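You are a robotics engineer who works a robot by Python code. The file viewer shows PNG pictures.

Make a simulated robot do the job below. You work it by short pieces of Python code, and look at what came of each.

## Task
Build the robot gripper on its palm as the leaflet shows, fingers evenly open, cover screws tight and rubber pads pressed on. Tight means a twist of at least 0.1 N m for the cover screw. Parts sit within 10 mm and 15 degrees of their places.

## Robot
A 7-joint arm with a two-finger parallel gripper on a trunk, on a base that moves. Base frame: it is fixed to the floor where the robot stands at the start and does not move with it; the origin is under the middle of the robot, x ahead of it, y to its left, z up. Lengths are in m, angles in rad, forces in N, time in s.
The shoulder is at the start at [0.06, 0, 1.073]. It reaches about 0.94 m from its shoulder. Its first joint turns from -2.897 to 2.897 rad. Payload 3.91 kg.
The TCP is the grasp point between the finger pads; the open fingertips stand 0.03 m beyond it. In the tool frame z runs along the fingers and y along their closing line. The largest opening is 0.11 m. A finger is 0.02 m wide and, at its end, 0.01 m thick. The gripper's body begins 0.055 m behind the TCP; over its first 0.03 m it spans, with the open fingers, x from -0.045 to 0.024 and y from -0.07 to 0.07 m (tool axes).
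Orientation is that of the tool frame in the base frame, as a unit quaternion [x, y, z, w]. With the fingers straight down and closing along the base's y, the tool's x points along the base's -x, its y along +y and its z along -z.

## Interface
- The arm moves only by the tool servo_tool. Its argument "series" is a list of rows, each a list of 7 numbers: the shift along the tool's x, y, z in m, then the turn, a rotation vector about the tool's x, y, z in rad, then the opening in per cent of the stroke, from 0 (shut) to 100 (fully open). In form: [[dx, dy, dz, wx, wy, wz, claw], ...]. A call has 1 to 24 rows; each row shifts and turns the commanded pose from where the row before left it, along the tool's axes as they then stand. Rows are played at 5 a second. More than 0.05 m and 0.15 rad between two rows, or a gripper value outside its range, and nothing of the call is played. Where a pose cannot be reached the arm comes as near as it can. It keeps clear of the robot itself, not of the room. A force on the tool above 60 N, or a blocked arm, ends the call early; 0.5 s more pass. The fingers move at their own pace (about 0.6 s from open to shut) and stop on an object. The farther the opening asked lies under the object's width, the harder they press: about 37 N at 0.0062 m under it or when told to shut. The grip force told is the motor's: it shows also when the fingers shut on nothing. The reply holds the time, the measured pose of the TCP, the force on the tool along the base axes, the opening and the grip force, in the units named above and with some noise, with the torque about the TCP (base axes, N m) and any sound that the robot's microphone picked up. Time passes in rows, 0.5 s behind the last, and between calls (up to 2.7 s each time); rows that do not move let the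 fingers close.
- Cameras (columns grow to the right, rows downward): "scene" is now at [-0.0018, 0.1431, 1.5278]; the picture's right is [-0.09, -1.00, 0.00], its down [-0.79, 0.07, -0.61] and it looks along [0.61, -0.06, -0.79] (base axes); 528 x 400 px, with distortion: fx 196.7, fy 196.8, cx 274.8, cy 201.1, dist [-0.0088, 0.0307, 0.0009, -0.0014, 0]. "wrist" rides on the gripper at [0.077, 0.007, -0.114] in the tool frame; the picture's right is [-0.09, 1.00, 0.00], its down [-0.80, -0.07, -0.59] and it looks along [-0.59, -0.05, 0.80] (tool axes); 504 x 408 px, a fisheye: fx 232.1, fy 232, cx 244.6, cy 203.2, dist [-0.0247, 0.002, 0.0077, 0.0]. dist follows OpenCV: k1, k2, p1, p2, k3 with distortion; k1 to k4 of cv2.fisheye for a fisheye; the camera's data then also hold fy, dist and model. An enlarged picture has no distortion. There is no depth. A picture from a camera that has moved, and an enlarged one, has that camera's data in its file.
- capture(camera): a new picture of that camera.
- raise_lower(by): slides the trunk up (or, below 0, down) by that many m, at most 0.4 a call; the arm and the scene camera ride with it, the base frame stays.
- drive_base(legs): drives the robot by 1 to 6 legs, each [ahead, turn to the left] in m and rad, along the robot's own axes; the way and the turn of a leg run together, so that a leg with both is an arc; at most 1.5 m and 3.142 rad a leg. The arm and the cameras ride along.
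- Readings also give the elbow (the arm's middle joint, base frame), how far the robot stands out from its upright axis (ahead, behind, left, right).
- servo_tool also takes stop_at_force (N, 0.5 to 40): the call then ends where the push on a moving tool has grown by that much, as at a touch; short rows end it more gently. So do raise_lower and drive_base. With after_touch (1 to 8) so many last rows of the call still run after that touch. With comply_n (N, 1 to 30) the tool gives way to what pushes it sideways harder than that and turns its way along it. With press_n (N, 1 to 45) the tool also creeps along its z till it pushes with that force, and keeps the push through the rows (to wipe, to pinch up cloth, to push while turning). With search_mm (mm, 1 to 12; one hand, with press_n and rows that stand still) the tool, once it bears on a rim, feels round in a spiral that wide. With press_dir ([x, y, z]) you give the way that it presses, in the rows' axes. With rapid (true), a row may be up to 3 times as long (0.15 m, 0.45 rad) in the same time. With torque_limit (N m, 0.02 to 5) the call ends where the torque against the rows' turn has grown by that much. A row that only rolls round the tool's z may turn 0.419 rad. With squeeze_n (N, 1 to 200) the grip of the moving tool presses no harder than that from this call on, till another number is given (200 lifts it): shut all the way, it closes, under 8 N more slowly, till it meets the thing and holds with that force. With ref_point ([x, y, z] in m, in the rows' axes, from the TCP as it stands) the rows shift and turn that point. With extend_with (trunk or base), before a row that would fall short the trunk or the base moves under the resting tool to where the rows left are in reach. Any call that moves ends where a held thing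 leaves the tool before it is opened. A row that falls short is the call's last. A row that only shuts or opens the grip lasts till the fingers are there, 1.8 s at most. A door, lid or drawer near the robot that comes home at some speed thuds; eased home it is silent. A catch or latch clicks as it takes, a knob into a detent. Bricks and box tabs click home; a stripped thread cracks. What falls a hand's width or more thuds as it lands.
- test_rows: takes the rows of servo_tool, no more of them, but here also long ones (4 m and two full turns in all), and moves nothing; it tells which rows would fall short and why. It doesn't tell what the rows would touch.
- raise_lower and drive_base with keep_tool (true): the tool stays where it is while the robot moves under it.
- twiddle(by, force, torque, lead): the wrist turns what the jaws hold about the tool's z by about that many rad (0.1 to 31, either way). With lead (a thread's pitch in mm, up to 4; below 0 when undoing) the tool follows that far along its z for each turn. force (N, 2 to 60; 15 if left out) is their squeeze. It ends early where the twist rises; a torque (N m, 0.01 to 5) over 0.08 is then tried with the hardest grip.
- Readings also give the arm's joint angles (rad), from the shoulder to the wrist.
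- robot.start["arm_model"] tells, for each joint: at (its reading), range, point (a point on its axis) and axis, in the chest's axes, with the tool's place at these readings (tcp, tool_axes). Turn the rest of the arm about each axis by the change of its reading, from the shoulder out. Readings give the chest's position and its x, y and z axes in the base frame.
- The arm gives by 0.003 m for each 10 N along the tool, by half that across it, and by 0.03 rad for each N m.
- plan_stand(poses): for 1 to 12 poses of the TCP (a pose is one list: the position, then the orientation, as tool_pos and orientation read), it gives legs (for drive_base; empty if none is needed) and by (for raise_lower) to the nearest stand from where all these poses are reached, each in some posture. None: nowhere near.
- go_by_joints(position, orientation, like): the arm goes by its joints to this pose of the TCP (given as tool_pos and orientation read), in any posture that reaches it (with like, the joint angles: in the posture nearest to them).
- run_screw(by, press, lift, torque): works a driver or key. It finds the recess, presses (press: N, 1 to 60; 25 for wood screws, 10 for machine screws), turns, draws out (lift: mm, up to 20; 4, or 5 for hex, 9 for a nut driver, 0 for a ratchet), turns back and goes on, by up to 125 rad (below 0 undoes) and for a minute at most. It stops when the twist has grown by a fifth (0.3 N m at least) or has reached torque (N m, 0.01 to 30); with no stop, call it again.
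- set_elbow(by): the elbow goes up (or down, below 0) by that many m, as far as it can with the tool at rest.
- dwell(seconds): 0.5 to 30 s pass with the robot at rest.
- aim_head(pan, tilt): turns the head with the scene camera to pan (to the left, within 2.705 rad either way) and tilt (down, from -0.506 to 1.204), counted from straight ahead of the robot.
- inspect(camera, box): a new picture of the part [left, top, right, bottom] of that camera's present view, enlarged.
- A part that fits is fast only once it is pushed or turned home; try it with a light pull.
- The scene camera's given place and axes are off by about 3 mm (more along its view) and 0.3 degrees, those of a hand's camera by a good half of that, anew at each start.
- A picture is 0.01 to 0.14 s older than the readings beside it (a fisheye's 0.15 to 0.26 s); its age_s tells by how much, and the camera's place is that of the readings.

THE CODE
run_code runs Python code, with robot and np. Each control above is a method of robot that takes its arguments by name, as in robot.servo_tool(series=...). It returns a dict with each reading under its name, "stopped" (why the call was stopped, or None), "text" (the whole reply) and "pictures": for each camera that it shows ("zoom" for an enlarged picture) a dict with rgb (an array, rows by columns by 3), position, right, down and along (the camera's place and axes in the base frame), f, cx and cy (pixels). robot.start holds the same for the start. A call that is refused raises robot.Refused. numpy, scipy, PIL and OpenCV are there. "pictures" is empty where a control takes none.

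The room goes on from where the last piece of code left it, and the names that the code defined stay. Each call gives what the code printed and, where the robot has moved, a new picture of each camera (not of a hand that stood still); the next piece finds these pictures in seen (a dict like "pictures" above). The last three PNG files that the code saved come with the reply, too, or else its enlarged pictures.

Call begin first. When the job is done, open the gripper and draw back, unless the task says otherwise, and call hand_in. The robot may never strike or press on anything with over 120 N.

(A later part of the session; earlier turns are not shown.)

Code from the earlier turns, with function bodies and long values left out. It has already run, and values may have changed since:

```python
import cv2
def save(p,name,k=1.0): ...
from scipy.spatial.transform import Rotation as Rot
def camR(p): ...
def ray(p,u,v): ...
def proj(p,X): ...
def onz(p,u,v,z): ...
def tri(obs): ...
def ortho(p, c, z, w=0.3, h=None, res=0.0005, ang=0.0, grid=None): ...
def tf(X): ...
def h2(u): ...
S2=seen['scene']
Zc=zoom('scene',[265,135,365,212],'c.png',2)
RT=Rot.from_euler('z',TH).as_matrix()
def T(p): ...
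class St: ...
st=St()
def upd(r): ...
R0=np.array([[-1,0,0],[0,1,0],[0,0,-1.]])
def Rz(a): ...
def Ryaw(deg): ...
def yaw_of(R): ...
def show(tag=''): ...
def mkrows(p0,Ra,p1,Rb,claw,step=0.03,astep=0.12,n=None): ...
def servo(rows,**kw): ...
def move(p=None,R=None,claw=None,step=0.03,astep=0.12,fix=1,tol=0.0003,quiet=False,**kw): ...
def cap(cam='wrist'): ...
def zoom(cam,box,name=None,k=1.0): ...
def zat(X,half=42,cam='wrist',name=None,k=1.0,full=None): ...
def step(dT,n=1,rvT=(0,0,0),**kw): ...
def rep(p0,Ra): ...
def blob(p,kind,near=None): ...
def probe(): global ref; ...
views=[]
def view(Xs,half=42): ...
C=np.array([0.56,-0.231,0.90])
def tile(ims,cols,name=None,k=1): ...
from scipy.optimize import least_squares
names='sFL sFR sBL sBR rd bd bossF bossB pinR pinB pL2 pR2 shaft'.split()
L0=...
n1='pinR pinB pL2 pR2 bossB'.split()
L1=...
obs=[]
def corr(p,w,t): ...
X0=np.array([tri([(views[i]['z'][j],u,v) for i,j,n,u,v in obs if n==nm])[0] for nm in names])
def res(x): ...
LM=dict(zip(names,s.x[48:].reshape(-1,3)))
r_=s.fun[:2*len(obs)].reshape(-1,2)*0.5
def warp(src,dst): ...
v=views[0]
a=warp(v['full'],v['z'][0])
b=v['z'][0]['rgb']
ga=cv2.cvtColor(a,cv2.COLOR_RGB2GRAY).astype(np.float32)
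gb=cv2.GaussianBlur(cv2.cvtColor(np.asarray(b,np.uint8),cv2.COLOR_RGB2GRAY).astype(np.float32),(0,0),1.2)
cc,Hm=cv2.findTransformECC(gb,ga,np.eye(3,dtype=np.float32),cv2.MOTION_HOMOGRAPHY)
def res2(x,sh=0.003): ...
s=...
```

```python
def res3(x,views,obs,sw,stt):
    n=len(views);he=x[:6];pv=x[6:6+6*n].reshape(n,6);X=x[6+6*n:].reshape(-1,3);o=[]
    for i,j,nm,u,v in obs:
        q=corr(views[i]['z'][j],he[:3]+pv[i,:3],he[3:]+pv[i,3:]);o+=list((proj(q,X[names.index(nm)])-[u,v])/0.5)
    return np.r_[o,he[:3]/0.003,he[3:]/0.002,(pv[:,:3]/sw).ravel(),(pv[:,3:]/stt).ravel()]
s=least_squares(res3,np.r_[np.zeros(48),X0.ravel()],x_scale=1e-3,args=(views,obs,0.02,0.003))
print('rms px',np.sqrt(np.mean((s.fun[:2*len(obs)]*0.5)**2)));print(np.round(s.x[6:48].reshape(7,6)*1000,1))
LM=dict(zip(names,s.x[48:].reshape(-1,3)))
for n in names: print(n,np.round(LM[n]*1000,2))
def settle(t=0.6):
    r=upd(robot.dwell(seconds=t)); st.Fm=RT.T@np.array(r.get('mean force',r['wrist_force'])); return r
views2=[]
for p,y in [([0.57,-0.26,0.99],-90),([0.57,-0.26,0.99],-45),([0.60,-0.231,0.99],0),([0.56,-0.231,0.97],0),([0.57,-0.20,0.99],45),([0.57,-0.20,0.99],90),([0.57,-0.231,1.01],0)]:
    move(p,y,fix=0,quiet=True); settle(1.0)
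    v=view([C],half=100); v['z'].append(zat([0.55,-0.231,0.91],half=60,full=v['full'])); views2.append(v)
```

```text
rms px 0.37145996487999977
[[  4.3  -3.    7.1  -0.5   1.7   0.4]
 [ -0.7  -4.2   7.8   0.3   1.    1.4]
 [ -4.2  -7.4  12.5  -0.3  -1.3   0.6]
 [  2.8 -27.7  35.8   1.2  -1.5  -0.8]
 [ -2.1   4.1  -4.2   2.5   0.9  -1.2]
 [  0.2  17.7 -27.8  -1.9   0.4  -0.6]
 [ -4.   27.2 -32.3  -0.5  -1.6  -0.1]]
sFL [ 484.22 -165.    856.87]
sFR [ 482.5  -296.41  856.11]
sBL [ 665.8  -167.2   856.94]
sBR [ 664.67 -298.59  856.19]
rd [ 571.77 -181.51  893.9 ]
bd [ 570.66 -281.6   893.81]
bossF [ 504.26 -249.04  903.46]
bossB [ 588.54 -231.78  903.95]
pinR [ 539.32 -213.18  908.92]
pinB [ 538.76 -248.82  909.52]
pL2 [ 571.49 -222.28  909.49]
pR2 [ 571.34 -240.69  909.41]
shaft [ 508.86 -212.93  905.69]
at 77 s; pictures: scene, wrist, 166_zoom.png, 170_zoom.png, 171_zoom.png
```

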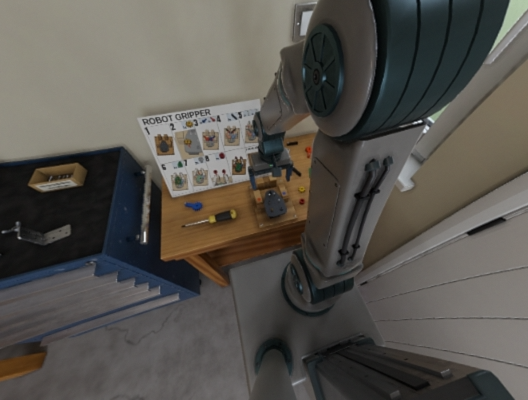

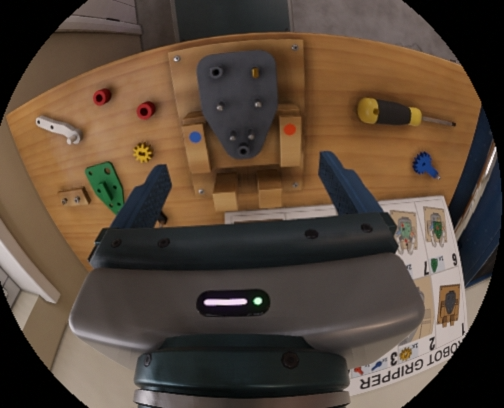

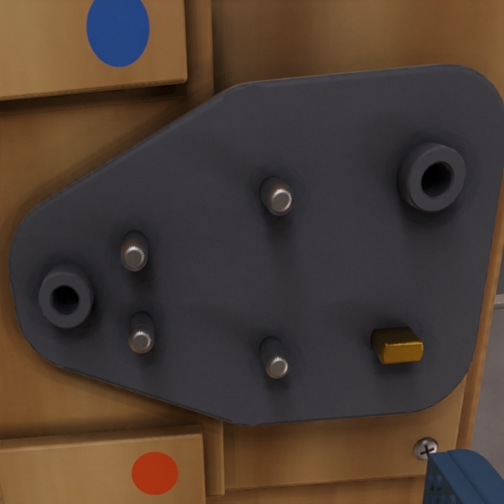

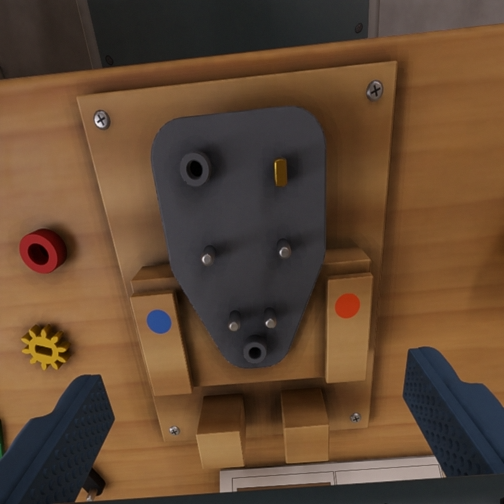

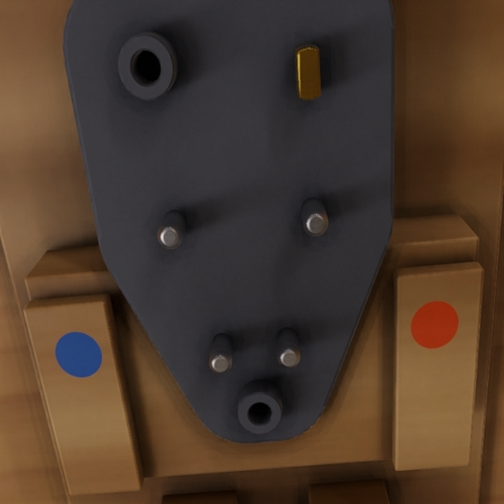

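```python
from scipy import ndimage as ndi
def patch(p,X,w=0.016,res=0.0001):
    im=ortho(p,X,X[2],w=w,res=res); n=im.shape[0]
    def back(c): return np.array([X[0]-(c[1]-n/2)*res,X[1]-(c[0]-n/2)*res,X[2]])
    return im,back
def inview(p,X,m=8):
    u,v=proj(p,X);H,W=p['rgb'].shape[:2]; return m<u<W-m and m<v<H-m
def pick(m,n,area,tol=0.35):
    m=ndi.binary_fill_holes(m); k,lab,stt,cen=cv2.connectedComponentsWithStats(m.astype(np.uint8))
    c=[i for i in range(1,k) if abs(stt[i,4]/area-1)<tol and stt[i,0]>0 and stt[i,1]>0 and stt[i,0]+stt[i,2]<n and stt[i,1]+stt[i,3]<n and abs(stt[i,2]/stt[i,3]-1)<0.3]
    if not c: return None
    return cen[min(c,key=lambda i:np.linalg.norm(cen[i]-n/2))]
def circ(g,r,c0,sr,sign=1):
    # best circle of radius r(px) near c0 by radial gradient; sign=+1 bright inside
    gy,gx=np.gradient(cv2.GaussianBlur(g.astype(np.float32),(0,0),1.5)); mag=np.hypot(gx,gy); s_=np.sqrt(mag)/(mag+1e-6); gx=gx*s_;gy=gy*s_
    R=int(r+3);yy,xx=np.mgrid[-R:R+1,-R:R+1];d=np.hypot(xx,yy)+1e-9;wt=np.exp(-(d-r)**2/2)
    sc=-sign*(cv2.filter2D(gx,-1,(wt*xx/d).astype(np.float32))+cv2.filter2D(gy,-1,(wt*yy/d).astype(np.float32)))/wt.sum()
    Y,Xx=np.mgrid[:g.shape[0],:g.shape[1]];sc2=np.where(np.hypot(Xx-c0[0],Y-c0[1])<sr,sc,-9)
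    y,x=np.unravel_index(sc2.argmax(),sc.shape);return np.array([x,y],float),sc[y,x]
def detect(p,nm,X):
    if not inview(p,X): return None
    if nm[0]=='s' and nm!='shaft':
        im,back=patch(p,X,0.018);a=cv2.GaussianBlur(im,(0,0),1.5).astype(float);sat=(a[...,0]-a[...,2])/(a.sum(2)+20);c=pick(sat<0.12,180,np.pi*35**2,0.45)
    elif nm in('rd','bd'):
        im,back=patch(p,X,0.022);a=im.astype(float);S=a.sum(2)+1
        c=pick(((a[...,0]-a[...,1])/S>0.33) if nm=='rd' else ((a[...,2]-a[...,0])/S>0.03),220,np.pi*60**2,0.3)
    elif nm.startswith('boss'):
        im,back=patch(p,X,0.014);c,sc=circ(im.mean(2),25,(70,70),30,-1)
    elif nm=='shaft': return None
    else:
        im,back=patch(p,X,0.010);c,sc=circ(im.mean(2),13,(50,50),12,1)
    return None if c is None else proj(p,back(c))
def pnp(pl,nms,sw=0.002,stt=0.001,sig=0.6,verbose=False):
    ob=[(p,n,detect(p,n,LM[n])) for p in pl for n in nms];ob=[o for o in ob if o[2] is not None]
    def f(x): return np.r_[np.ravel([(proj(corr(p,x[:3],x[3:]),LM[n])-q)/sig for p,n,q in ob]),x[:3]/sw,x[3:]/stt]
    s=least_squares(f,np.zeros(6),x_scale=1e-3,loss='soft_l1',f_scale=2)
    if verbose: print('pnp',len(ob),np.round(s.x*1000,1),'rms %.2f'%(np.sqrt(np.mean(s.fun[:-6]**2))*sig if ob else 0))
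    return s.x
obs2=[];pats=[]
for i,v in enumerate(views2):
    x=pnp(v['z'],names[:8],0.005,0.003,verbose=True)
    for j,z in enumerate(v['z']):
        zc=corr(z,x[:3],x[3:])
        for n in names:
            if j==0 and n[0]=='p': continue
            q=detect(zc,n,LM[n])
            if q is not None: obs2.append((i,j,n,*q))
    zc=corr(v['z'][1],x[:3],x[3:]);pats+= [patch(zc,LM[n],0.014)[0] for n in ['pinR','pinB','pL2','pR2','bossB','bossF','shaft']]
tile(pats,7,'a.png')
Xi=np.array([LM[n] for n in names])
s=least_squares(res3,np.r_[np.zeros(48),Xi.ravel()],x_scale=1e-3,args=(views2,obs2,0.0012,0.0006),loss='soft_l1',f_scale=2)
print(len(obs2),'rms px',np.sqrt(np.mean((s.fun[:2*len(obs2)]*0.5)**2)),'he',s.x[:6]*1000);print(np.round(s.x[6:48].reshape(7,6)*1000,1))
for n,X in zip(names,s.x[48:].reshape(-1,3)): print(n,np.round(X*1000,2),np.round((X-LM[n])*1000,2))
```

```text
pnp 11 [ 8.3 -0.9  6.7  2.6  2.3  0.2] rms 0.70
pnp 12 [ 3.6  2.9  6.  -1.   0.9  0.5] rms 0.73
pnp 12 [-1.9  0.8  5.2  0.6  1.3 -2.2] rms 0.99
pnp 12 [ 1.6  3.5  4.8 -0.2  0.8 -0.3] rms 0.82
pnp 12 [ -1.9 -10.6   1.6   2.1  -0.9  -1. ] rms 1.01
pnp 10 [ 7.1 -3.6  3.3  1.3  1.4 -1.4] rms 1.32
pnp 12 [ 1.7  3.   4.8  0.2  1.  -0.5] rms 0.76
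109 rms px 0.9153877826845926 he [ 7.5977 -1.8034 -1.0656  2.168   1.073   0.6669]
[[ 0.3 -1.6  1.5  0.9  0.1 -0.2]
 [ 0.7 -0.2 -0.3 -1.3 -0.6  0.7]
 [-2.   0.2 -0.5  0.5  0.4 -1.4]
 [ 1.6  1.2 -0.5 -0.4  0.4  0. ]
 [-0.  -1.6  0.3 -0.3 -0.5  0.3]
 [ 0.6  0.5  0.1  0.1  0.3  0.3]
 [-0.5  0.8 -0.7  0.4 -0.1 -0. ]]
sFL [ 483.07 -164.72  856.69] [-1.16  0.28 -0.18]
sFR [ 482.25 -295.85  856.52] [-0.24  0.56  0.41]
sBL [ 665.05 -165.81  854.66] [-0.75  1.39 -2.28]
sBR [ 664.25 -297.57  854.71] [-0.43  1.02 -1.48]
rd [ 570.55 -181.06  895.17] [-1.22  0.44  1.28]
bd [ 569.88 -279.95  895.58] [-0.77  1.65  1.77]
bossF [ 504.12 -248.2   902.53] [-0.15  0.84 -0.93]
bossB [ 587.64 -230.81  902.69] [-0.9   0.97 -1.26]
pinR [ 538.46 -212.81  907.77] [-0.86  0.38 -1.15]
pinB [ 538.45 -248.73  909.42] [-0.31  0.08 -0.1 ]
pL2 [ 570.68 -221.89  908.26] [-0.81  0.39 -1.24]
pR2 [ 570.34 -240.42  910.16] [-1.    0.27  0.75]
shaft [ 482.66 -144.61  822.24] [-26.2   68.33 -83.45]
at 77 s; pictures: a.png
```

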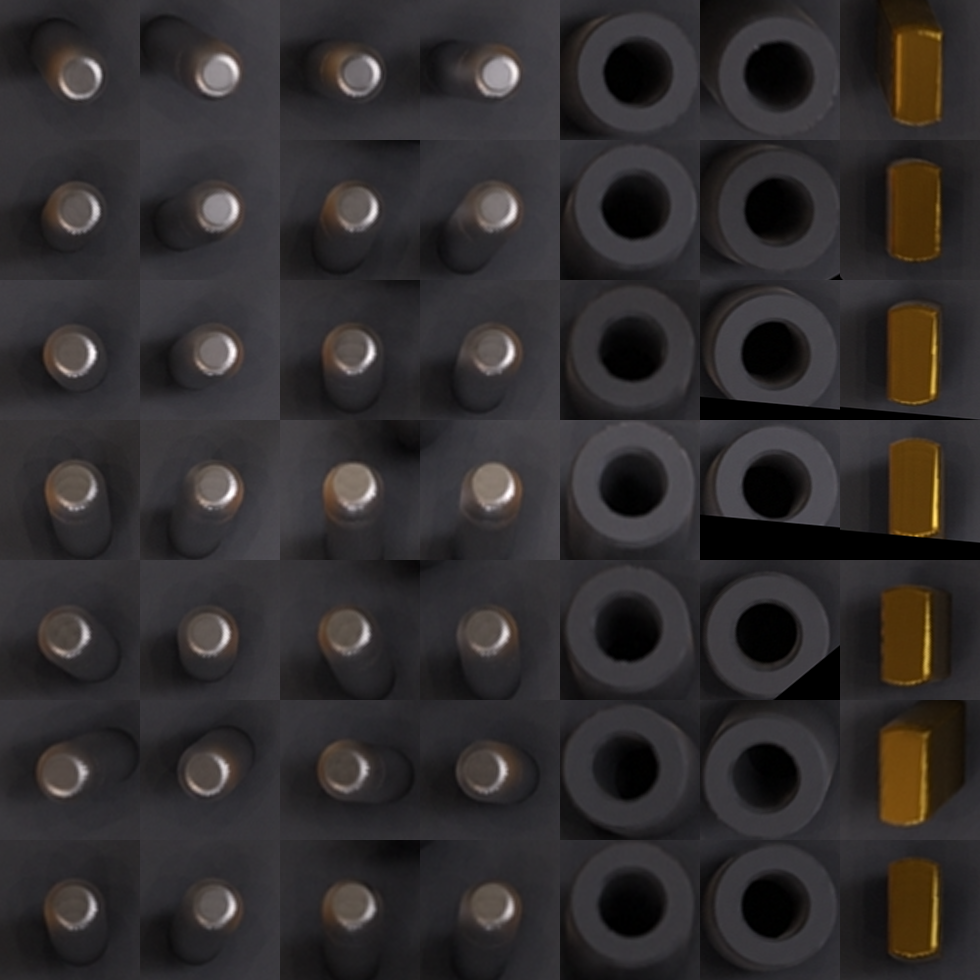

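```python
def detect(p,nm,X):
    if not inview(p,X): return None
    if nm[0]=='s' and nm!='shaft':
        im,back=patch(p,X,0.018);a=cv2.GaussianBlur(im,(0,0),1.5).astype(float);sat=(a[...,0]-a[...,2])/(a.sum(2)+20);c=pick(sat<0.12,180,np.pi*35**2,0.45)
    elif nm in('rd','bd'):
        im,back=patch(p,X,0.022);a=im.astype(float);S=a.sum(2)+1
        c=pick(((a[...,0]-a[...,1])/S>0.33) if nm=='rd' else ((a[...,2]-a[...,0])/S>0.03),220,np.pi*60**2,0.2)
    elif nm.startswith('boss'):
        im,back=patch(p,X,0.014);c,sc=circ(np.log(im.mean(2)+30)*50,32,(70,70),30,-1)
        if sc<0.5: c=None
    elif nm=='shaft': return None
    else:
        im,back=patch(p,X,0.010);c,sc=circ(im.mean(2),20,(50,50),14,1)
    return None if c is None else proj(p,back(c))
shaft0=LM['shaft'].copy()
allv=views2+views
for it in range(2):
    obs2=[]
    for i,v in enumerate(allv):
        if i<7: x=pnp(v['z'],names[:8],0.005,0.003)
        else:
            ob=[o for o in obs if o[0]==i-7]
            x=least_squares(lambda x:np.ravel([proj(corr(v['z'][j],x[:3],x[3:]),LM[n])-[a,b] for _,j,n,a,b in ob]),np.zeros(6),x_scale=1e-3).x
        for j,z in enumerate(v['z']):
            zc=corr(z,x[:3],x[3:])
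            for n in names:
                if j==0 and n[0]=='p': continue
                q=detect(zc,n,LM[n])
                if q is not None: obs2.append((i,j,n,*q))
    obs2+=[(o[0]+7,)+o[1:] for o in obs if o[2]=='shaft']
    Xi=np.array([LM[n] for n in names])
    sw=np.r_[[0.0012]*7,[0.03]*7][:,None];stt=np.r_[[0.0006]*7,[0.005]*7][:,None]
    s=least_squares(res3,np.r_[np.zeros(90),Xi.ravel()],x_scale=1e-3,args=(allv,obs2,sw,stt),loss='soft_l1',f_scale=1.5,max_nfev=25)
    print(len(obs2),'rms px',np.sqrt(np.mean((s.fun[:2*len(obs2)]*0.5)**2)),'he',s.x[:6]*1000)
    LM=dict(zip(names,s.x[90:].reshape(-1,3)))
print(np.round(s.x[6:48].reshape(7,6)*1000,1))
e=s.fun[:2*len(obs2)].reshape(-1,2)*0.5
for n in names: 
    k=[i for i,o in enumerate(obs2) if o[2]==n];print(n,np.round(LM[n]*1000,2),len(k),np.round(np.sqrt((e[k]**2).mean()),2))
```

```text
211 rms px 0.4333641728799452 he [3.3799 0.7434 0.608  1.3451 0.3443 0.1664]
212 rms px 0.4220421514150873 he [3.1321 0.8388 0.6142 1.3368 0.2351 0.0895]
[[ 0.  -0.3  0.7  0.6  0.3 -0.5]
 [-0.  -0.3 -0.5 -1.3 -0.7  0.7]
 [ 0.5 -0.   0.   0.5  1.  -0.8]
 [-0.1  0.3 -0.2 -0.   0.1 -0.1]
 [ 0.2 -1.   0.6 -0.7 -0.6  0.5]
 [ 0.1  0.6 -0.7  0.4  0.2  0.1]
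 [-0.3  0.7  0.2  0.3 -0.1  0.1]]
sFL [ 483.31 -164.92  857.44] 12 0.15
sFR [ 482.51 -295.63  857.59] 16 0.17
sBL [ 664.65 -165.98  856.18] 14 0.15
sBR [ 663.44 -297.22  856.62] 10 0.15
rd [ 570.54 -181.16  895.33] 22 0.8
bd [ 569.91 -280.17  895.46] 24 0.69
bossF [ 504.07 -248.48  905.7 ] 23 0.5
bossB [ 587.46 -230.93  905.58] 28 0.18
pinR [ 538.29 -213.01  911.16] 14 0.21
pinB [ 538.06 -248.11  911.4 ] 14 0.18
pL2 [ 570.27 -221.8   911.42] 14 0.28
pR2 [ 570.19 -239.81  911.59] 14 0.23
shaft [ 508.33 -212.67  907.29] 7 0.46
at 77 s; pictures: none, as the robot has not moved
```

```python
HE=s.x[:6].copy()
_cap=cap;_zoom=zoom
def cap(cam='wrist'):
    p=_cap(cam); return corr(p,HE[:3],HE[3:]) if cam=='wrist' else p
def zoom(cam,box,name=None,k=1.0):
    p=_zoom(cam,box,name,k); return corr(p,HE[:3],HE[3:]) if cam=='wrist' else p
ZT=0.845
S2T=T(S2);ZcT=T(Zc)
rough={}
for nm,(u,v) in dict(pinion=(390,558),pad1=(393,680),pad2=(572,712),blk1=(335,372),blk2=(292,82),red=(468,160),wh1=(204,192),wh2=(790,615),cover=(545,425),scr=(720,355)).items():
    rough[nm]=onz(ZcT,u/2,v/2,0.858);print(nm,rough[nm])
rough['blue']=onz(S2T,195,207,0.858);rough['drv']=onz(S2T,225,216,0.866);print(rough['blue'],rough['drv'])
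pv={}
for k,p,y,tg in [('a',[0.61,-0.37,0.97],0,['pinion','pad1','pad2','blk1','cover']),('b',[0.56,-0.37,0.97],0,['pinion','pad1','pad2']),('c',[0.62,-0.50,0.97],0,['wh2','scr','cover','pad2']),('d',[0.70,-0.46,0.97],0,['scr','cover','blk1'])]:
    move(p,y,fix=0,quiet=True);settle(1.0);full=cap();pv[k]={n:zat(rough[n],half=50,full=full) for n in tg};pv[k]['full']=full
tile([ortho(pv[k][n],rough[n],0.853,w=0.06,res=0.0002) for k,n in [('a','pinion'),('b','pinion'),('a','pad1'),('b','pad1'),('a','pad2'),('b','pad2')]],3,'a.png')
tile([ortho(pv[k][n],rough[n],0.853,w=0.12,res=0.00035) for k,n in [('a','blk1'),('d','blk1'),('c','wh2'),('d','cover'),('c','scr'),('d','scr')]],3,'b.png');
```

```text
pinion [ 0.5986 -0.3679  0.858 ]
pad1 [ 0.5435 -0.3479  0.858 ]
pad2 [ 0.5099 -0.4084  0.858 ]
blk1 [ 0.6979 -0.3809  0.858 ]
blk2 [ 0.8756 -0.4246  0.858 ]
red [ 0.8019 -0.4849  0.858 ]
wh1 [ 0.8175 -0.3611  0.858 ]
wh2 [ 0.5266 -0.5094  0.858 ]
cover [ 0.6446 -0.4555  0.858 ]
scr [ 0.6588 -0.5435  0.858 ]
[0.6376 0.0653 0.858 ] [ 0.5587 -0.0419  0.866 ]
at 86 s; pictures: scene, wrist, a.png, b.png
```

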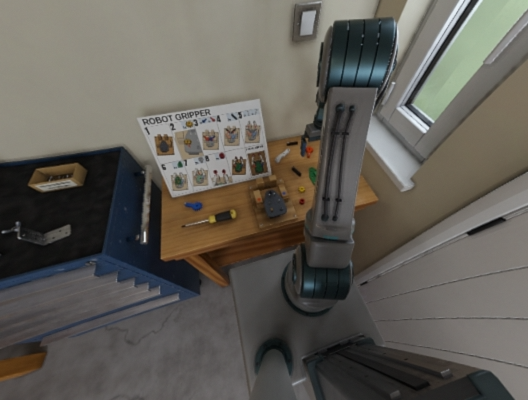

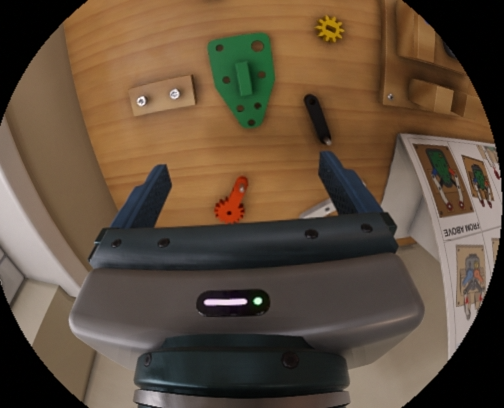

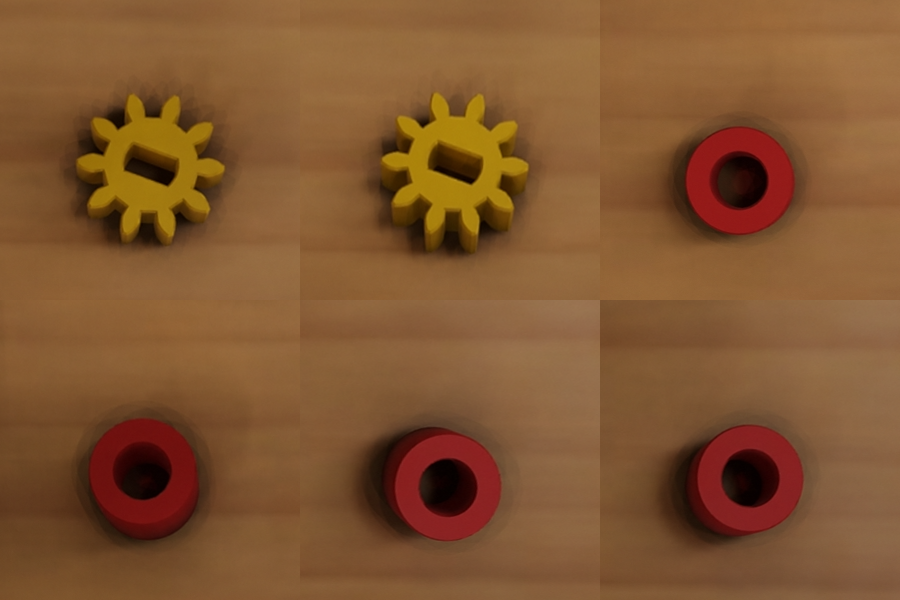

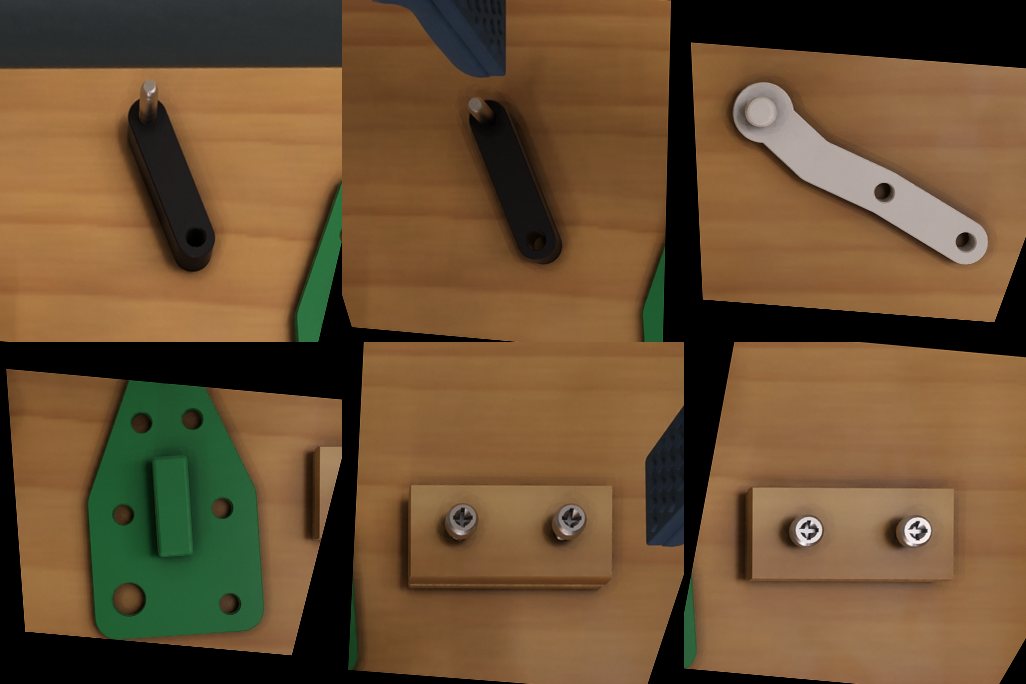

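```python
def grip(claw,n=3,**kw):
    return servo([[0,0,0,0,0,0,float(claw)]]*n,**kw)
def touch(dmax,F=2.5,stepm=0.001,d=(0,0,-1),**kw):
    n=int(np.ceil(dmax/stepm))
    while n>0:
        k=min(n,24); n-=k
        r=step(np.array(d,float)*stepm*k,n=k,stop_at_force=F,**kw)
        if r['stopped']: break
    return r
move([0.568,-0.415,0.93],0,claw=0,fix=0);settle(1)
move([0.568,-0.415,0.895],0,fix=0);settle(1);show()
r=touch(0.03);print(r['text']);settle(1);show();print(st.Fm)
zf=zat(st.p+[0,0,-0.025],half=42,name='a.png',k=1.5)
zs=zat(st.p+[0,0,-0.015],half=30,cam='scene',name='b.png',k=1.5)
```

```text
move p [ 0.5653 -0.4137  0.931 ] yaw -0.11 zax [ 0.0036  0.0052 -1.    ] F [-0.4 -0.1 -0.3] M [0.02 0.02 0.03] open 0.0 ff 28.7 stop None
move p [ 0.5704 -0.4151  0.8938] yaw -0.00 zax [ 0.0005  0.0019 -1.    ] F [0.5 0.5 0.9] M [ 0.01 -0.02 -0.01] open 0.0 ff 28.3 stop None
 p [ 0.5705 -0.4151  0.8941] yaw -0.00 zax [ 0.0005  0.0019 -1.    ] F [ 0.2 -0.  -0.1] M [ 0.02 -0.   -0.04] open 0.0 ff 29.0 stop None
time: 94.0
tool_pos: [0.7042, -0.0521, 0.8809]
orientation: [-0.274, 0.962, 0.001, 0.0]
wrist_force: [0.7, -0.9, 0.8]
wrist_torque: [-0.01, 0.0, -0.02]
opening: 0.0
finger_force: 28.6
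joint angles: [0.396, 0.473, -0.086, 2.283, 0.112, 0.391, -0.569]
elbow: [0.5354, -0.0551, 1.3954]
joints allow a turn about the tool's z of: [4.538, -3.665]
trunk travel left (down, up): [-0.519, 0.091]
robot x, y, heading: [0.2794, -0.116, 0.563]
stands out: [0.452, 0.252, 0.258, 0.258]
chest position: [0.2819, -0.1179, 1.0736]
chest axes: [[0.8467, 0.532, 0.0], [-0.532, 0.8467, 0.0], [0.0, 0.0, 1.0]]
head pan, tilt: [-0.3, 1.0]
stopped in row 15: the force on the tool changed by as much as was asked; the commanded pose now lies on the row's line, as far along as the tool got
 p [ 0.571  -0.4154  0.8809] yaw -0.00 zax [ 0.0005  0.0019 -1.    ] F [-0.  -0.2  0.3] M [0.04 0.01 0.03] open 0.0 ff 28.6 stop None
[0.1482 0.0493 0.49  ]
at 95 s; pictures: scene, wrist, a.png, b.png
```

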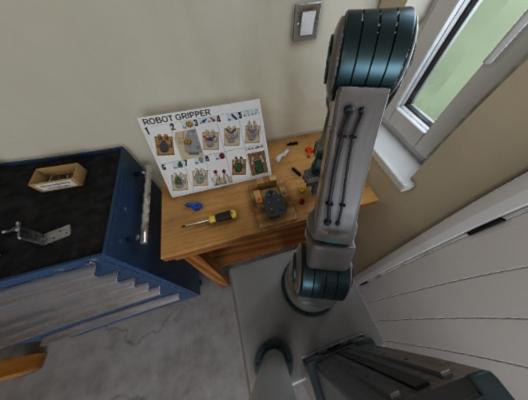

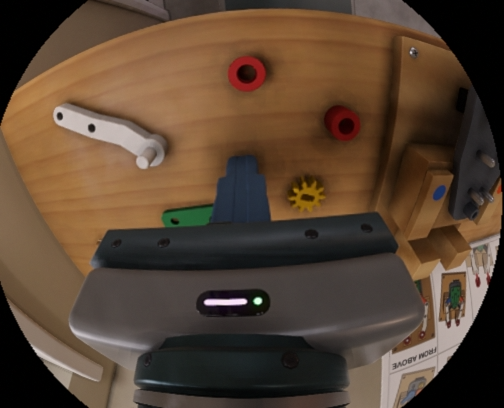

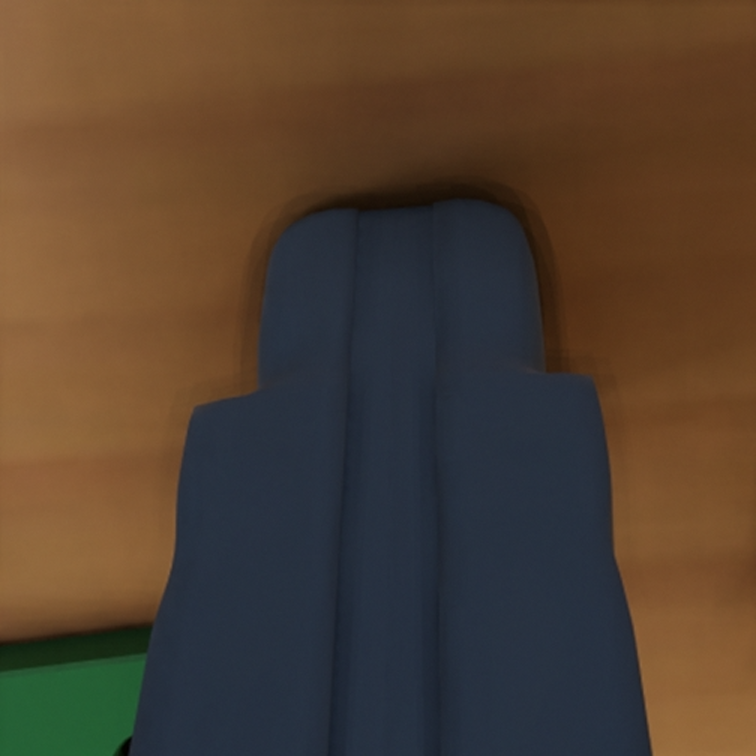

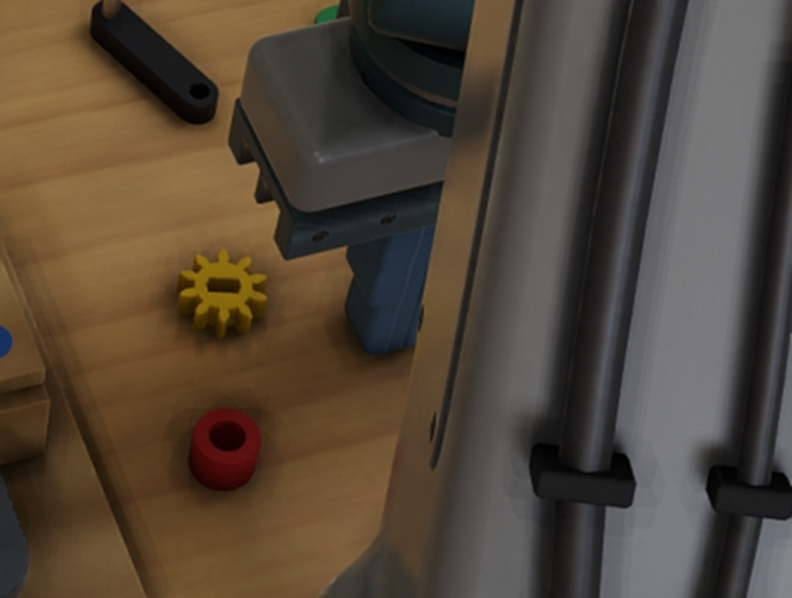

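```python
move([0.57,-0.415,0.98],0,fix=0,quiet=True)
move([0.597,-0.1815,0.98],0,fix=0,quiet=True)
move([0.597,-0.1815,0.94],0,fix=0,quiet=True);settle()
for i in range(3):
    r=touch(0.02,stepm=0.0007);settle(1);show('touch');print(st.Fm)
    if i==2: 
        full=cap();za=zat([0.54,-0.21,0.90],half=110,full=full,name='a.png',k=1.5)
        x=pnp([za],names[:12],verbose=True); print('cam',za['position'],corr(za,x[:3],x[3:])['position'])
    step([0,0,0.004]);settle()
```

```text
touch p [ 0.5993 -0.1844  0.93  ] yaw -0.22 zax [ 0.0014 -0.0025 -1.    ] F [ 0.8 -0.4  0.6] M [-0.02  0.05 -0.01] open 0.0 ff 29.1 stop None
[-0.2551 -0.0889  0.36  ]
touch p [ 0.6003 -0.1833  0.93  ] yaw -0.22 zax [ 0.0019 -0.0006 -1.    ] F [0.3 0.4 0. ] M [ 0.01 -0.01  0.02] open 0.0 ff 28.2 stop None
[-0.172   0.0831  0.36  ]
touch p [ 0.5995 -0.1824  0.9297] yaw -0.22 zax [ 0.0019 -0.0006 -1.    ] F [ 0.9 -0.7 -0.7] M [-0.01 -0.01 -0.01] open 0.0 ff 28.4 stop None
[ 0.1064 -0.113   0.48  ]
pnp 11 [ 0.1  0.7 -0.1  0.8 -0.8  0.4] rms 0.21
cam [ 0.5233 -0.1753  1.0449] [ 0.523  -0.1744  1.0441]
at 115 s; pictures: scene, wrist, a.png
```

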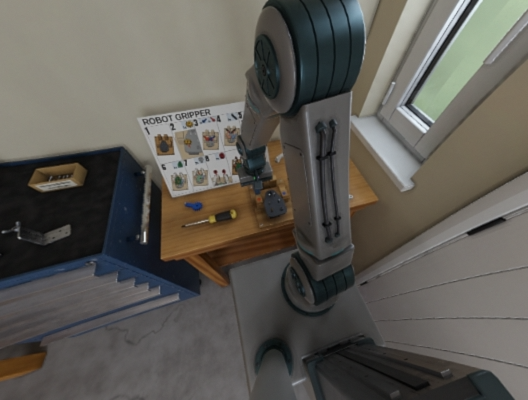

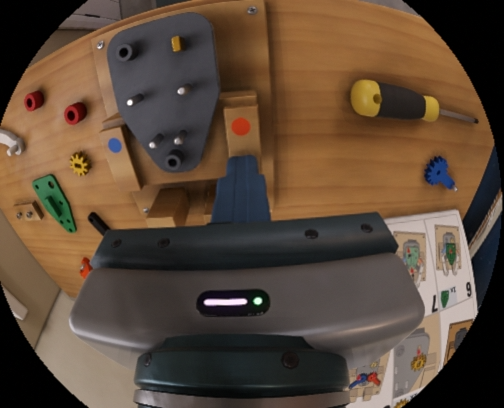

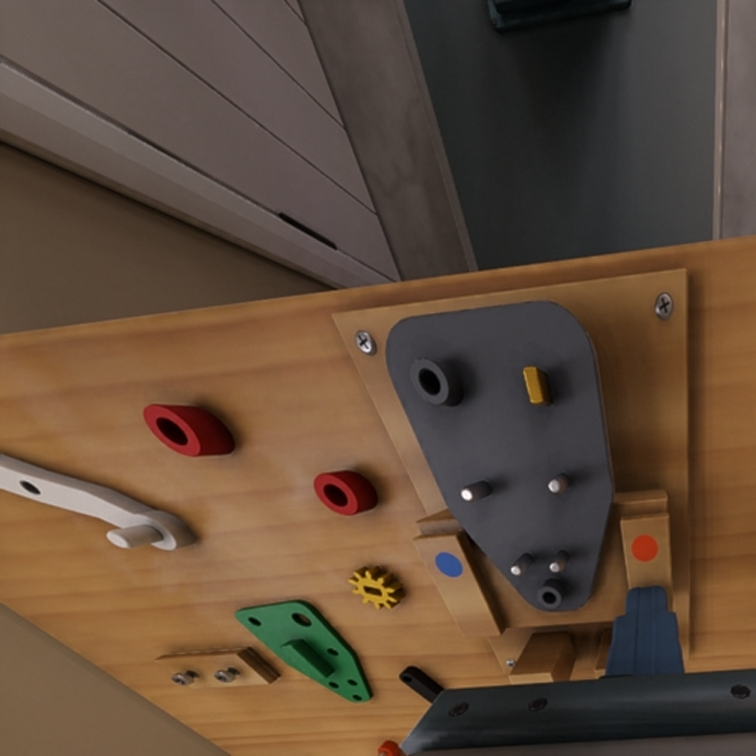

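```python
move([0.597,-0.19,0.98],0,fix=0,quiet=True)
raw=[v['full'] for v in views2]+[v['full'] for v in views]
mt=np.mean([p['tR'].T@(p['position']-p['tp']) for p in raw],0)
mR=Rot.from_matrix([p['tR'].T@camR(p) for p in raw]).mean().as_matrix()
print('nominal mount',mt)
DZ=0.0044
HE[3:]+=mR.T@np.array([0,0,-DZ])
for n in names: LM[n]=LM[n]+[0,0,DZ]
for k in pv:
    for n in pv[k]: pv[k][n]['position']=pv[k][n]['position']+[0,0,DZ]
MT=mt+mR@HE[3:]; MR=mR@Rot.from_rotvec(HE[:3]).as_matrix(); print(MT)
ZT=0.8503;ZP=0.8998
def intool(p):
    q=dict(p);q['position']=MT.copy();q['right'],q['down'],q['along']=MR.T;return q
def toolpose(p):
    R=camR(p)@MR.T; return p['position']-R@MT,R
zt=intool(zf)
for (u,v) in [(358,209),(433,202),(395.5,206)]: print('tip',onz(zt,u/1.5,v/1.5,0.030)*1000)
for (u,v) in [(333,750),(441,750),(259,370),(545,365)]:
    o,d=ray(zt,u/1.5,v/1.5);print('side',(o+d*(0.010-o[0])/d[0])*1000)
# pinion model fit
def gear_r(th,N,ra,rf,wt,wr):
    a=np.abs((th+np.pi/N)%(2*np.pi/N)-np.pi/N); return np.interp(a,[wt,wr],[ra,rf])
for zz_ in (0.8563,0.8583,0.8603):
    ims=[ortho(pv[k]['pinion'],[0.5958,-0.368],zz_,w=0.036,res=0.0001) for k in 'ab']
    if zz_==0.8583: keep=ims
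tile(keep,2,'a.png',1.3);
```

```text
nominal mount [ 0.0769  0.0068 -0.1141]
[ 0.0765  0.0081 -0.1186]
tip [ 9.0897 -2.7032 30.    ]
tip [ 9.159   3.3024 30.    ]
tip [ 9.0817  0.2988 30.    ]
side [ 10.      -2.2681 -38.2492]
side [ 10.       3.366  -38.8475]
side [10.     -8.8095  3.1509]
side [10.     10.7642  0.7251]
at 116 s; pictures: scene, wrist, a.png
```

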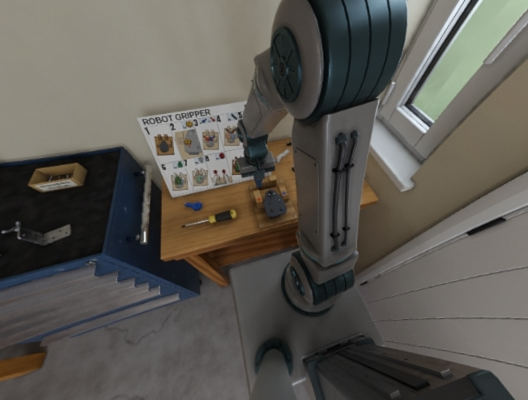

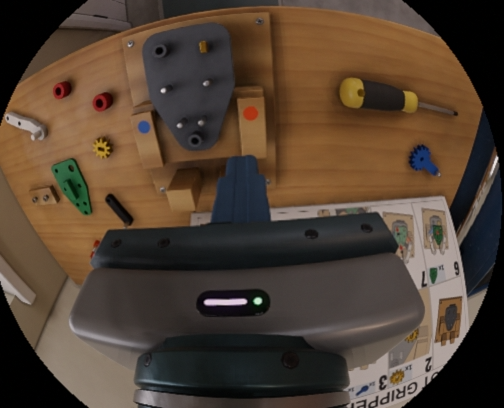

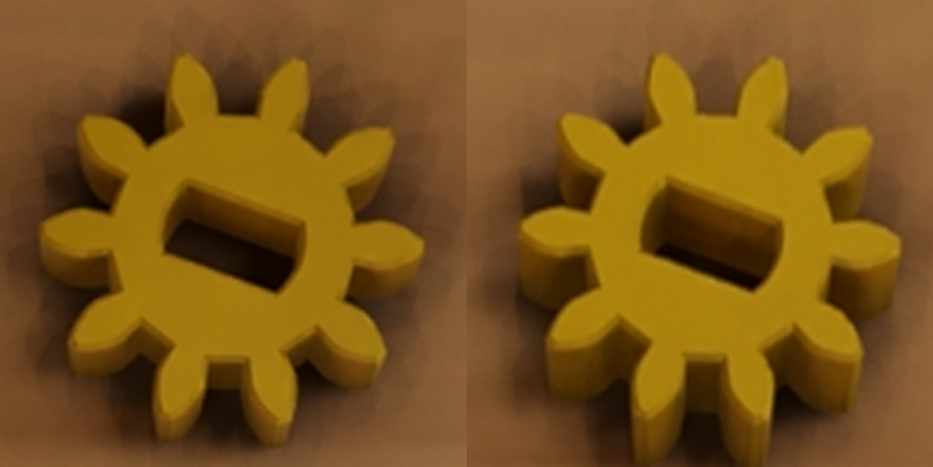

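```python
MT[1]-=0.0004
JC=np.array([0.56,-0.231,0.90])
def est(usepnp=None,t=0.6,verbose=False):
    settle(t); full=cap(); x=np.zeros(6)
    if usepnp:
        zs=[zat(X,half=h,full=full) for X,h in usepnp[1]]
        x=pnp(zs,usepnp[0],0.0012,0.0007,sig=0.4,verbose=verbose); full=corr(full,x[:3],x[3:])
    p,R=toolpose(full)
    if not usepnp: p=(p+st.p)/2; full['position']=p+R@MT
    st.e=p;st.eR=R;st.full=full
    return p,R
def zz(X,half=42,name=None,k=1):
    z=zat(X,half=half,full=st.full,name=name,k=k)
    for a in('position','right','down','along'): z[a]=st.full[a]
    return z
def nudge(p,R=None,claw=None,**kw):
    R=st.eR if R is None else (Ryaw(R) if np.isscalar(R) else R)
    return servo(mkrows(st.e,st.eR,p,R,st.claw if claw is None else claw,**kw))
def eshow(t=''): print(t,'est',np.round(st.e*1000,1),'yaw %.2f'%yaw_of(st.eR),'tilt',np.round(st.eR[:2,2]*1000,1),'F',np.round(st.Fm,1),'M',np.round(st.M,2),'open',st.open,'ff',st.ff)
def goto(p,R,claw=None,n=2,usepnp=None,tol=0.0006):
    move(p,R,claw,fix=0,quiet=True); R=Ryaw(R) if np.isscalar(R) else R
    for i in range(n+1):
        est(usepnp)
        if i==n or (np.linalg.norm(st.e-p)<tol and Rot.from_matrix(st.eR.T@R).magnitude()<0.003): break
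        if np.linalg.norm(st.e-p)>0.012: print('far off');break
        nudge(p,R)
    eshow()
def draw(im,c,pts,res,ang=0,col=(0,255,255),r=3):
    im=np.ascontiguousarray(im);up=np.array([np.cos(ang),np.sin(ang)]);rt=np.array([np.sin(ang),-np.cos(ang)])
    for X in pts:
        d=np.array(X[:2])-np.array(c[:2]);u=im.shape[1]/2+d@rt/res;v=im.shape[0]/2-d@up/res
        cv2.drawMarker(im,(int(round(u)),int(round(v))),col,cv2.MARKER_CROSS,r*4,1)
    return im
PIN0=np.array([0.5955,-0.3679,0.8585])
move([0.5955,-0.3679,0.98],51.3,claw=38,fix=0,quiet=True)
goto([0.5955,-0.3679,0.90],51.3)
z=zz(PIN0);save(draw(ortho(z,PIN0,PIN0[2],w=0.06,res=0.0001,ang=np.radians(yaw_of(st.eR))),PIN0,[st.e],0.0001,np.radians(yaw_of(st.eR))),'a.png')
```

```text
est [ 594.6 -368.3  899.9] yaw 51.66 tilt [2.3 0. ] F [ 0.2 -0.   0.2] M [ 0.01  0.   -0.04] open 0.042 ff 0.1
at 122 s; pictures: scene, wrist, a.png
```

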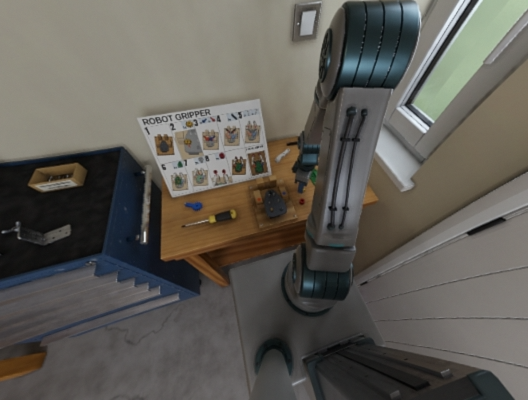

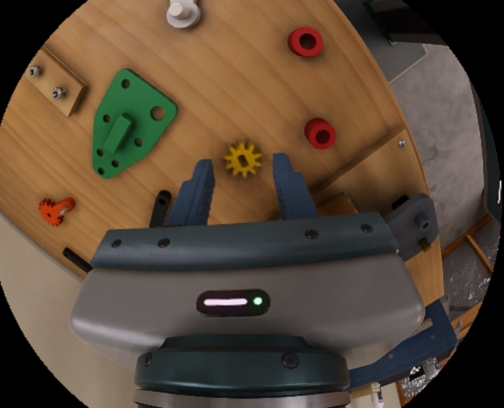

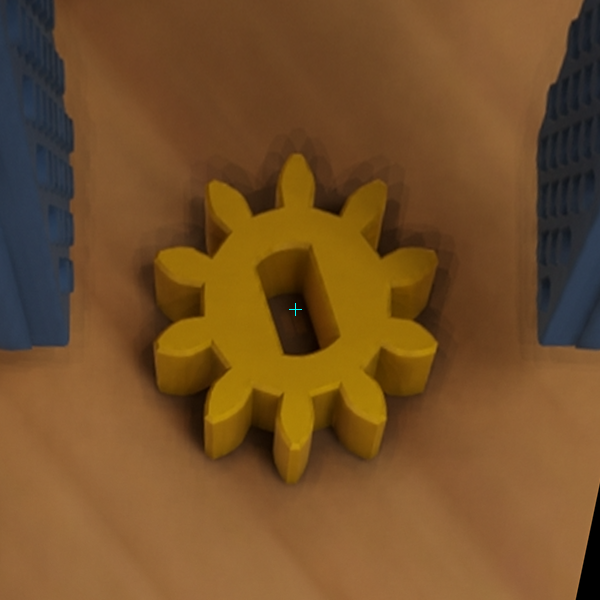

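```python
goto([0.5953,-0.3679,0.8820],51.3,n=1)
r=grip(0,n=1,squeeze_n=15);show('grip');r=grip(0,n=3,squeeze_n=200);est();eshow()
def hand(zt_,c=(0,0),w=0.05,res=0.0001,z=None):
    # ortho of the plane tool-z = zt_, drawn in a frame a=-x_tool (up), b=+y_tool (left)
    q=dict(z);q['position']=R0@MT;q['right'],q['down'],q['along']=(R0@MR).T
    return ortho(q,c,-zt_,w=w,res=res),q
z=zz(st.e+[0,0,-0.023]);zt_=st.e[2]-0.8585;print(zt_)
im,q=hand(zt_,z=z);save(draw(im,(0,0),[(0,0)],0.0001),'a.png')
```

```text
est [ 594.8 -366.9  882.4] yaw 51.23 tilt [1.6 1.8] F [-0.   0.2 -0.2] M [-0.04  0.03  0.01] open 0.042 ff 0.1
grip p [ 0.5954 -0.3679  0.8822] yaw 51.23 zax [ 0.002   0.0003 -1.    ] F [-0.5  0.5  0.5] M [-0.01 -0.    0.  ] open 0.0277 ff 12.6 stop None
 est [ 594.9 -367.2  882.2] yaw 51.23 tilt [1.6 1.6] F [-0.1 -0.   0.6] M [-0.04  0.03 -0.01] open 0.0269 ff 35.5
0.023712184613779552
at 126 s; pictures: scene, wrist, a.png
```

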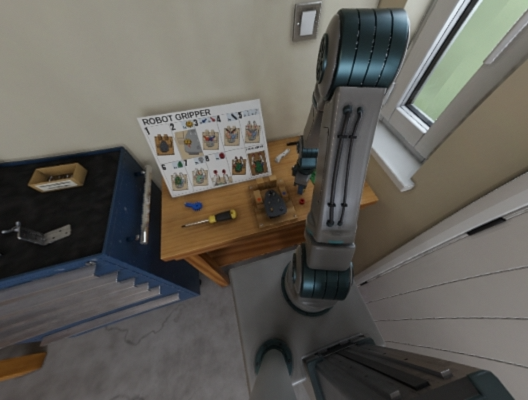

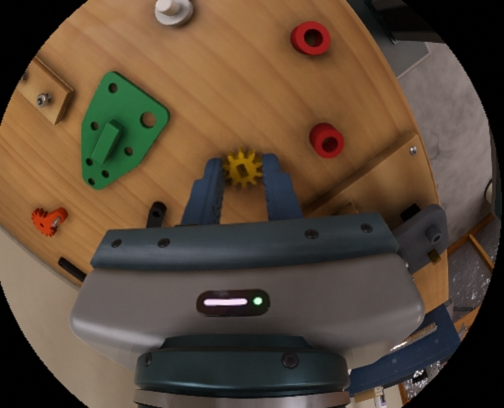

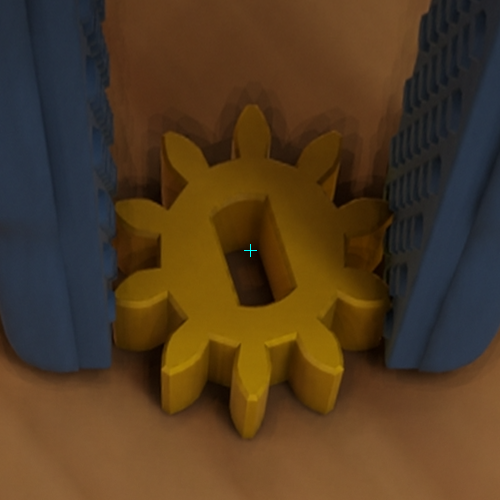

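```python
move(st.p+[0,0,0.09],fix=0,quiet=True)
SH=np.array([0.5083,-0.2128,0.9117])
def tcp_for(X,ab,yaw,z):
    d=Rz(np.radians(yaw))@np.array([ab[0],ab[1],0]); return np.array([X[0]-d[0],X[1]-d[1],z])
PN=(['sFL','sFR','sBL','sBR','rd','bd','bossF','bossB','pinR','pinB'],[([0.50,-0.231,0.89],90)])
tg=tcp_for(SH,(-0.0001,-0.00025),-18.4,0.965)
move([tg[0],tg[1],0.975],-18.4,fix=0,quiet=True)
goto(tg,-18.4,usepnp=PN,n=1); est(PN,verbose=True)
z=zz(SH+[0,0,0.01],half=70,name='a.png',k=1.5)
```

```text
est [ 508.4 -212.2  965.3] yaw -18.84 tilt [ 5.5 -0.7] F [-0.1  0.2 -0.4] M [-0.01  0.01  0.01] open 0.0269 ff 35.2
pnp 6 [ 0.2 -0.6  0.6 -0.6 -0.5  0.6] rms 0.62
at 133 s; pictures: scene, wrist, a.png
```

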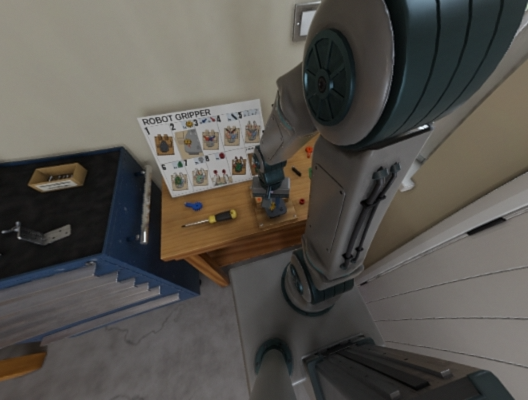

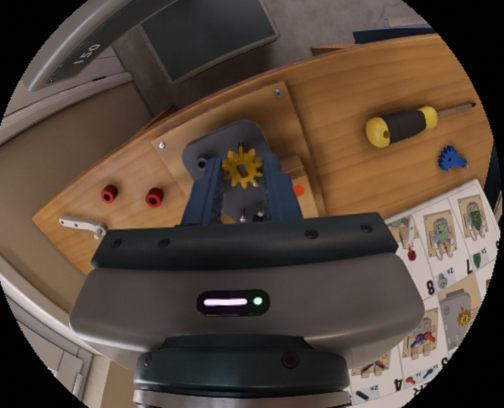

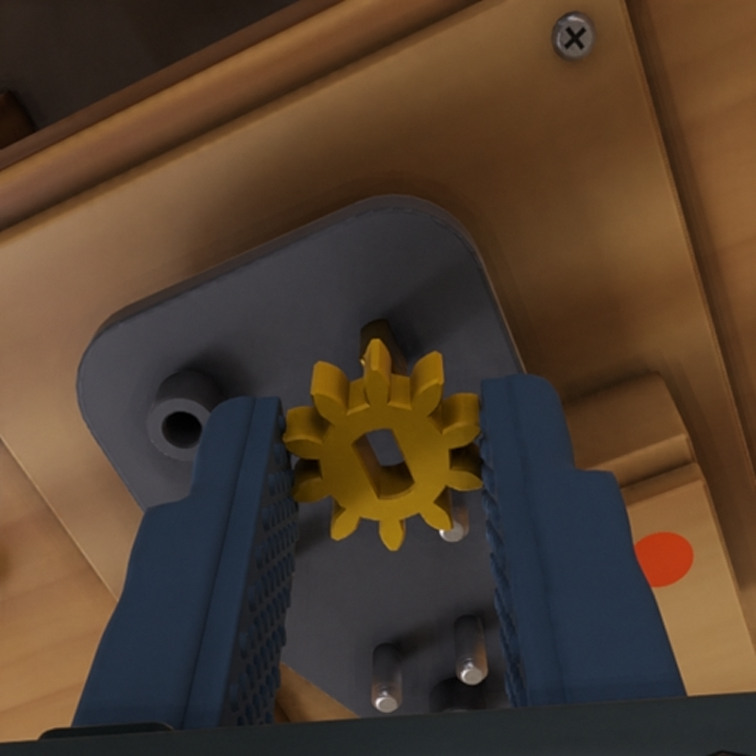

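```python
def pnp(pl,nms,sw=0.002,stt=0.001,sig=0.6,verbose=False):
    ob=[(p,n,detect(p,n,LM[n])) for p in pl for n in nms];ob=[o for o in ob if o[2] is not None]
    x=np.zeros(6)
    for it in range(4):
        def f(x): return np.r_[np.ravel([(proj(corr(p,x[:3],x[3:]),LM[n])-q)/(sig*(2 if n in('rd','bd') else 1)) for p,n,q in ob]),x[:3]/sw,x[3:]/stt]
        s=least_squares(f,x,x_scale=1e-3,loss='soft_l1',f_scale=2);x=s.x
        e=np.linalg.norm(s.fun[:-6].reshape(-1,2),axis=1)*sig
        if len(e) and e.max()>1.5 and it<3: ob.pop(int(e.argmax()))
        else: break
    if verbose: print('pnp',np.round(x*1000,1),[(o[1],round(float(a),1)) for o,a in zip(ob,e)])
    return x
def hp(h): return st.e+st.eR@np.array([-h[0],h[1],h[2]])
def align(X,h,yaw,PN,n=4,tol=0.0004,ytol=0.25,ztol=0.0012,verbose=False):
    for i in range(n+1):
        est(PN,verbose=verbose or i==0); e=np.array(X)-hp(h); ey=yaw-yaw_of(st.eR)
        print(' err mm',np.round(e*1000,2),'yaw err %.2f'%ey,'tilt',np.round(st.eR[:2,2]*1000,1),'F',np.round(st.Fm,1))
        if i==n or (np.linalg.norm(e[:2])<tol and abs(ey)<ytol and abs(e[2])<ztol): break
        R=Ryaw(yaw) if (abs(ey)>ytol or np.linalg.norm(st.eR[:2,2])>0.005) else st.eR
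        nudge(np.array(X)-R@np.array([-h[0],h[1],h[2]]),R)
H=(-0.0001,-0.00025,0.0319)
PN=(['sFL','sFR','bossF','pL2','pR2'],[([0.50,-0.231,0.89],90)])
align(SH+[0,0,0.0025],H,-18.4,PN)
```

```text
pnp [ 0.3 -0.3 -0.8 -0.4 -0.3  0.3] [('sFL', 0.3), ('sFR', 0.1), ('bossF', 0.3), ('pL2', 0.2), ('pR2', 0.2)]
 err mm [ -0.02  -0.56 -19.65] yaw err 0.36 tilt [ 5.2 -1.3] F [ 0.4  0.2 -0.1]
 err mm [ 0.81 -1.3   1.09] yaw err -0.18 tilt [-1.9  0.7] F [-0.3  0.  -0.3]
 err mm [-0.94  0.28  0.26] yaw err -0.18 tilt [-1.3  1.2] F [ 0.1 -0.1 -0.3]
 err mm [-0.02 -0.19 -0.62] yaw err -0.22 tilt [-3.3  1. ] F [ 0.2  0.1 -0.2]
at 137 s; pictures: scene, wrist, 278_zoom.png, 282_zoom.png, 286_zoom.png
```

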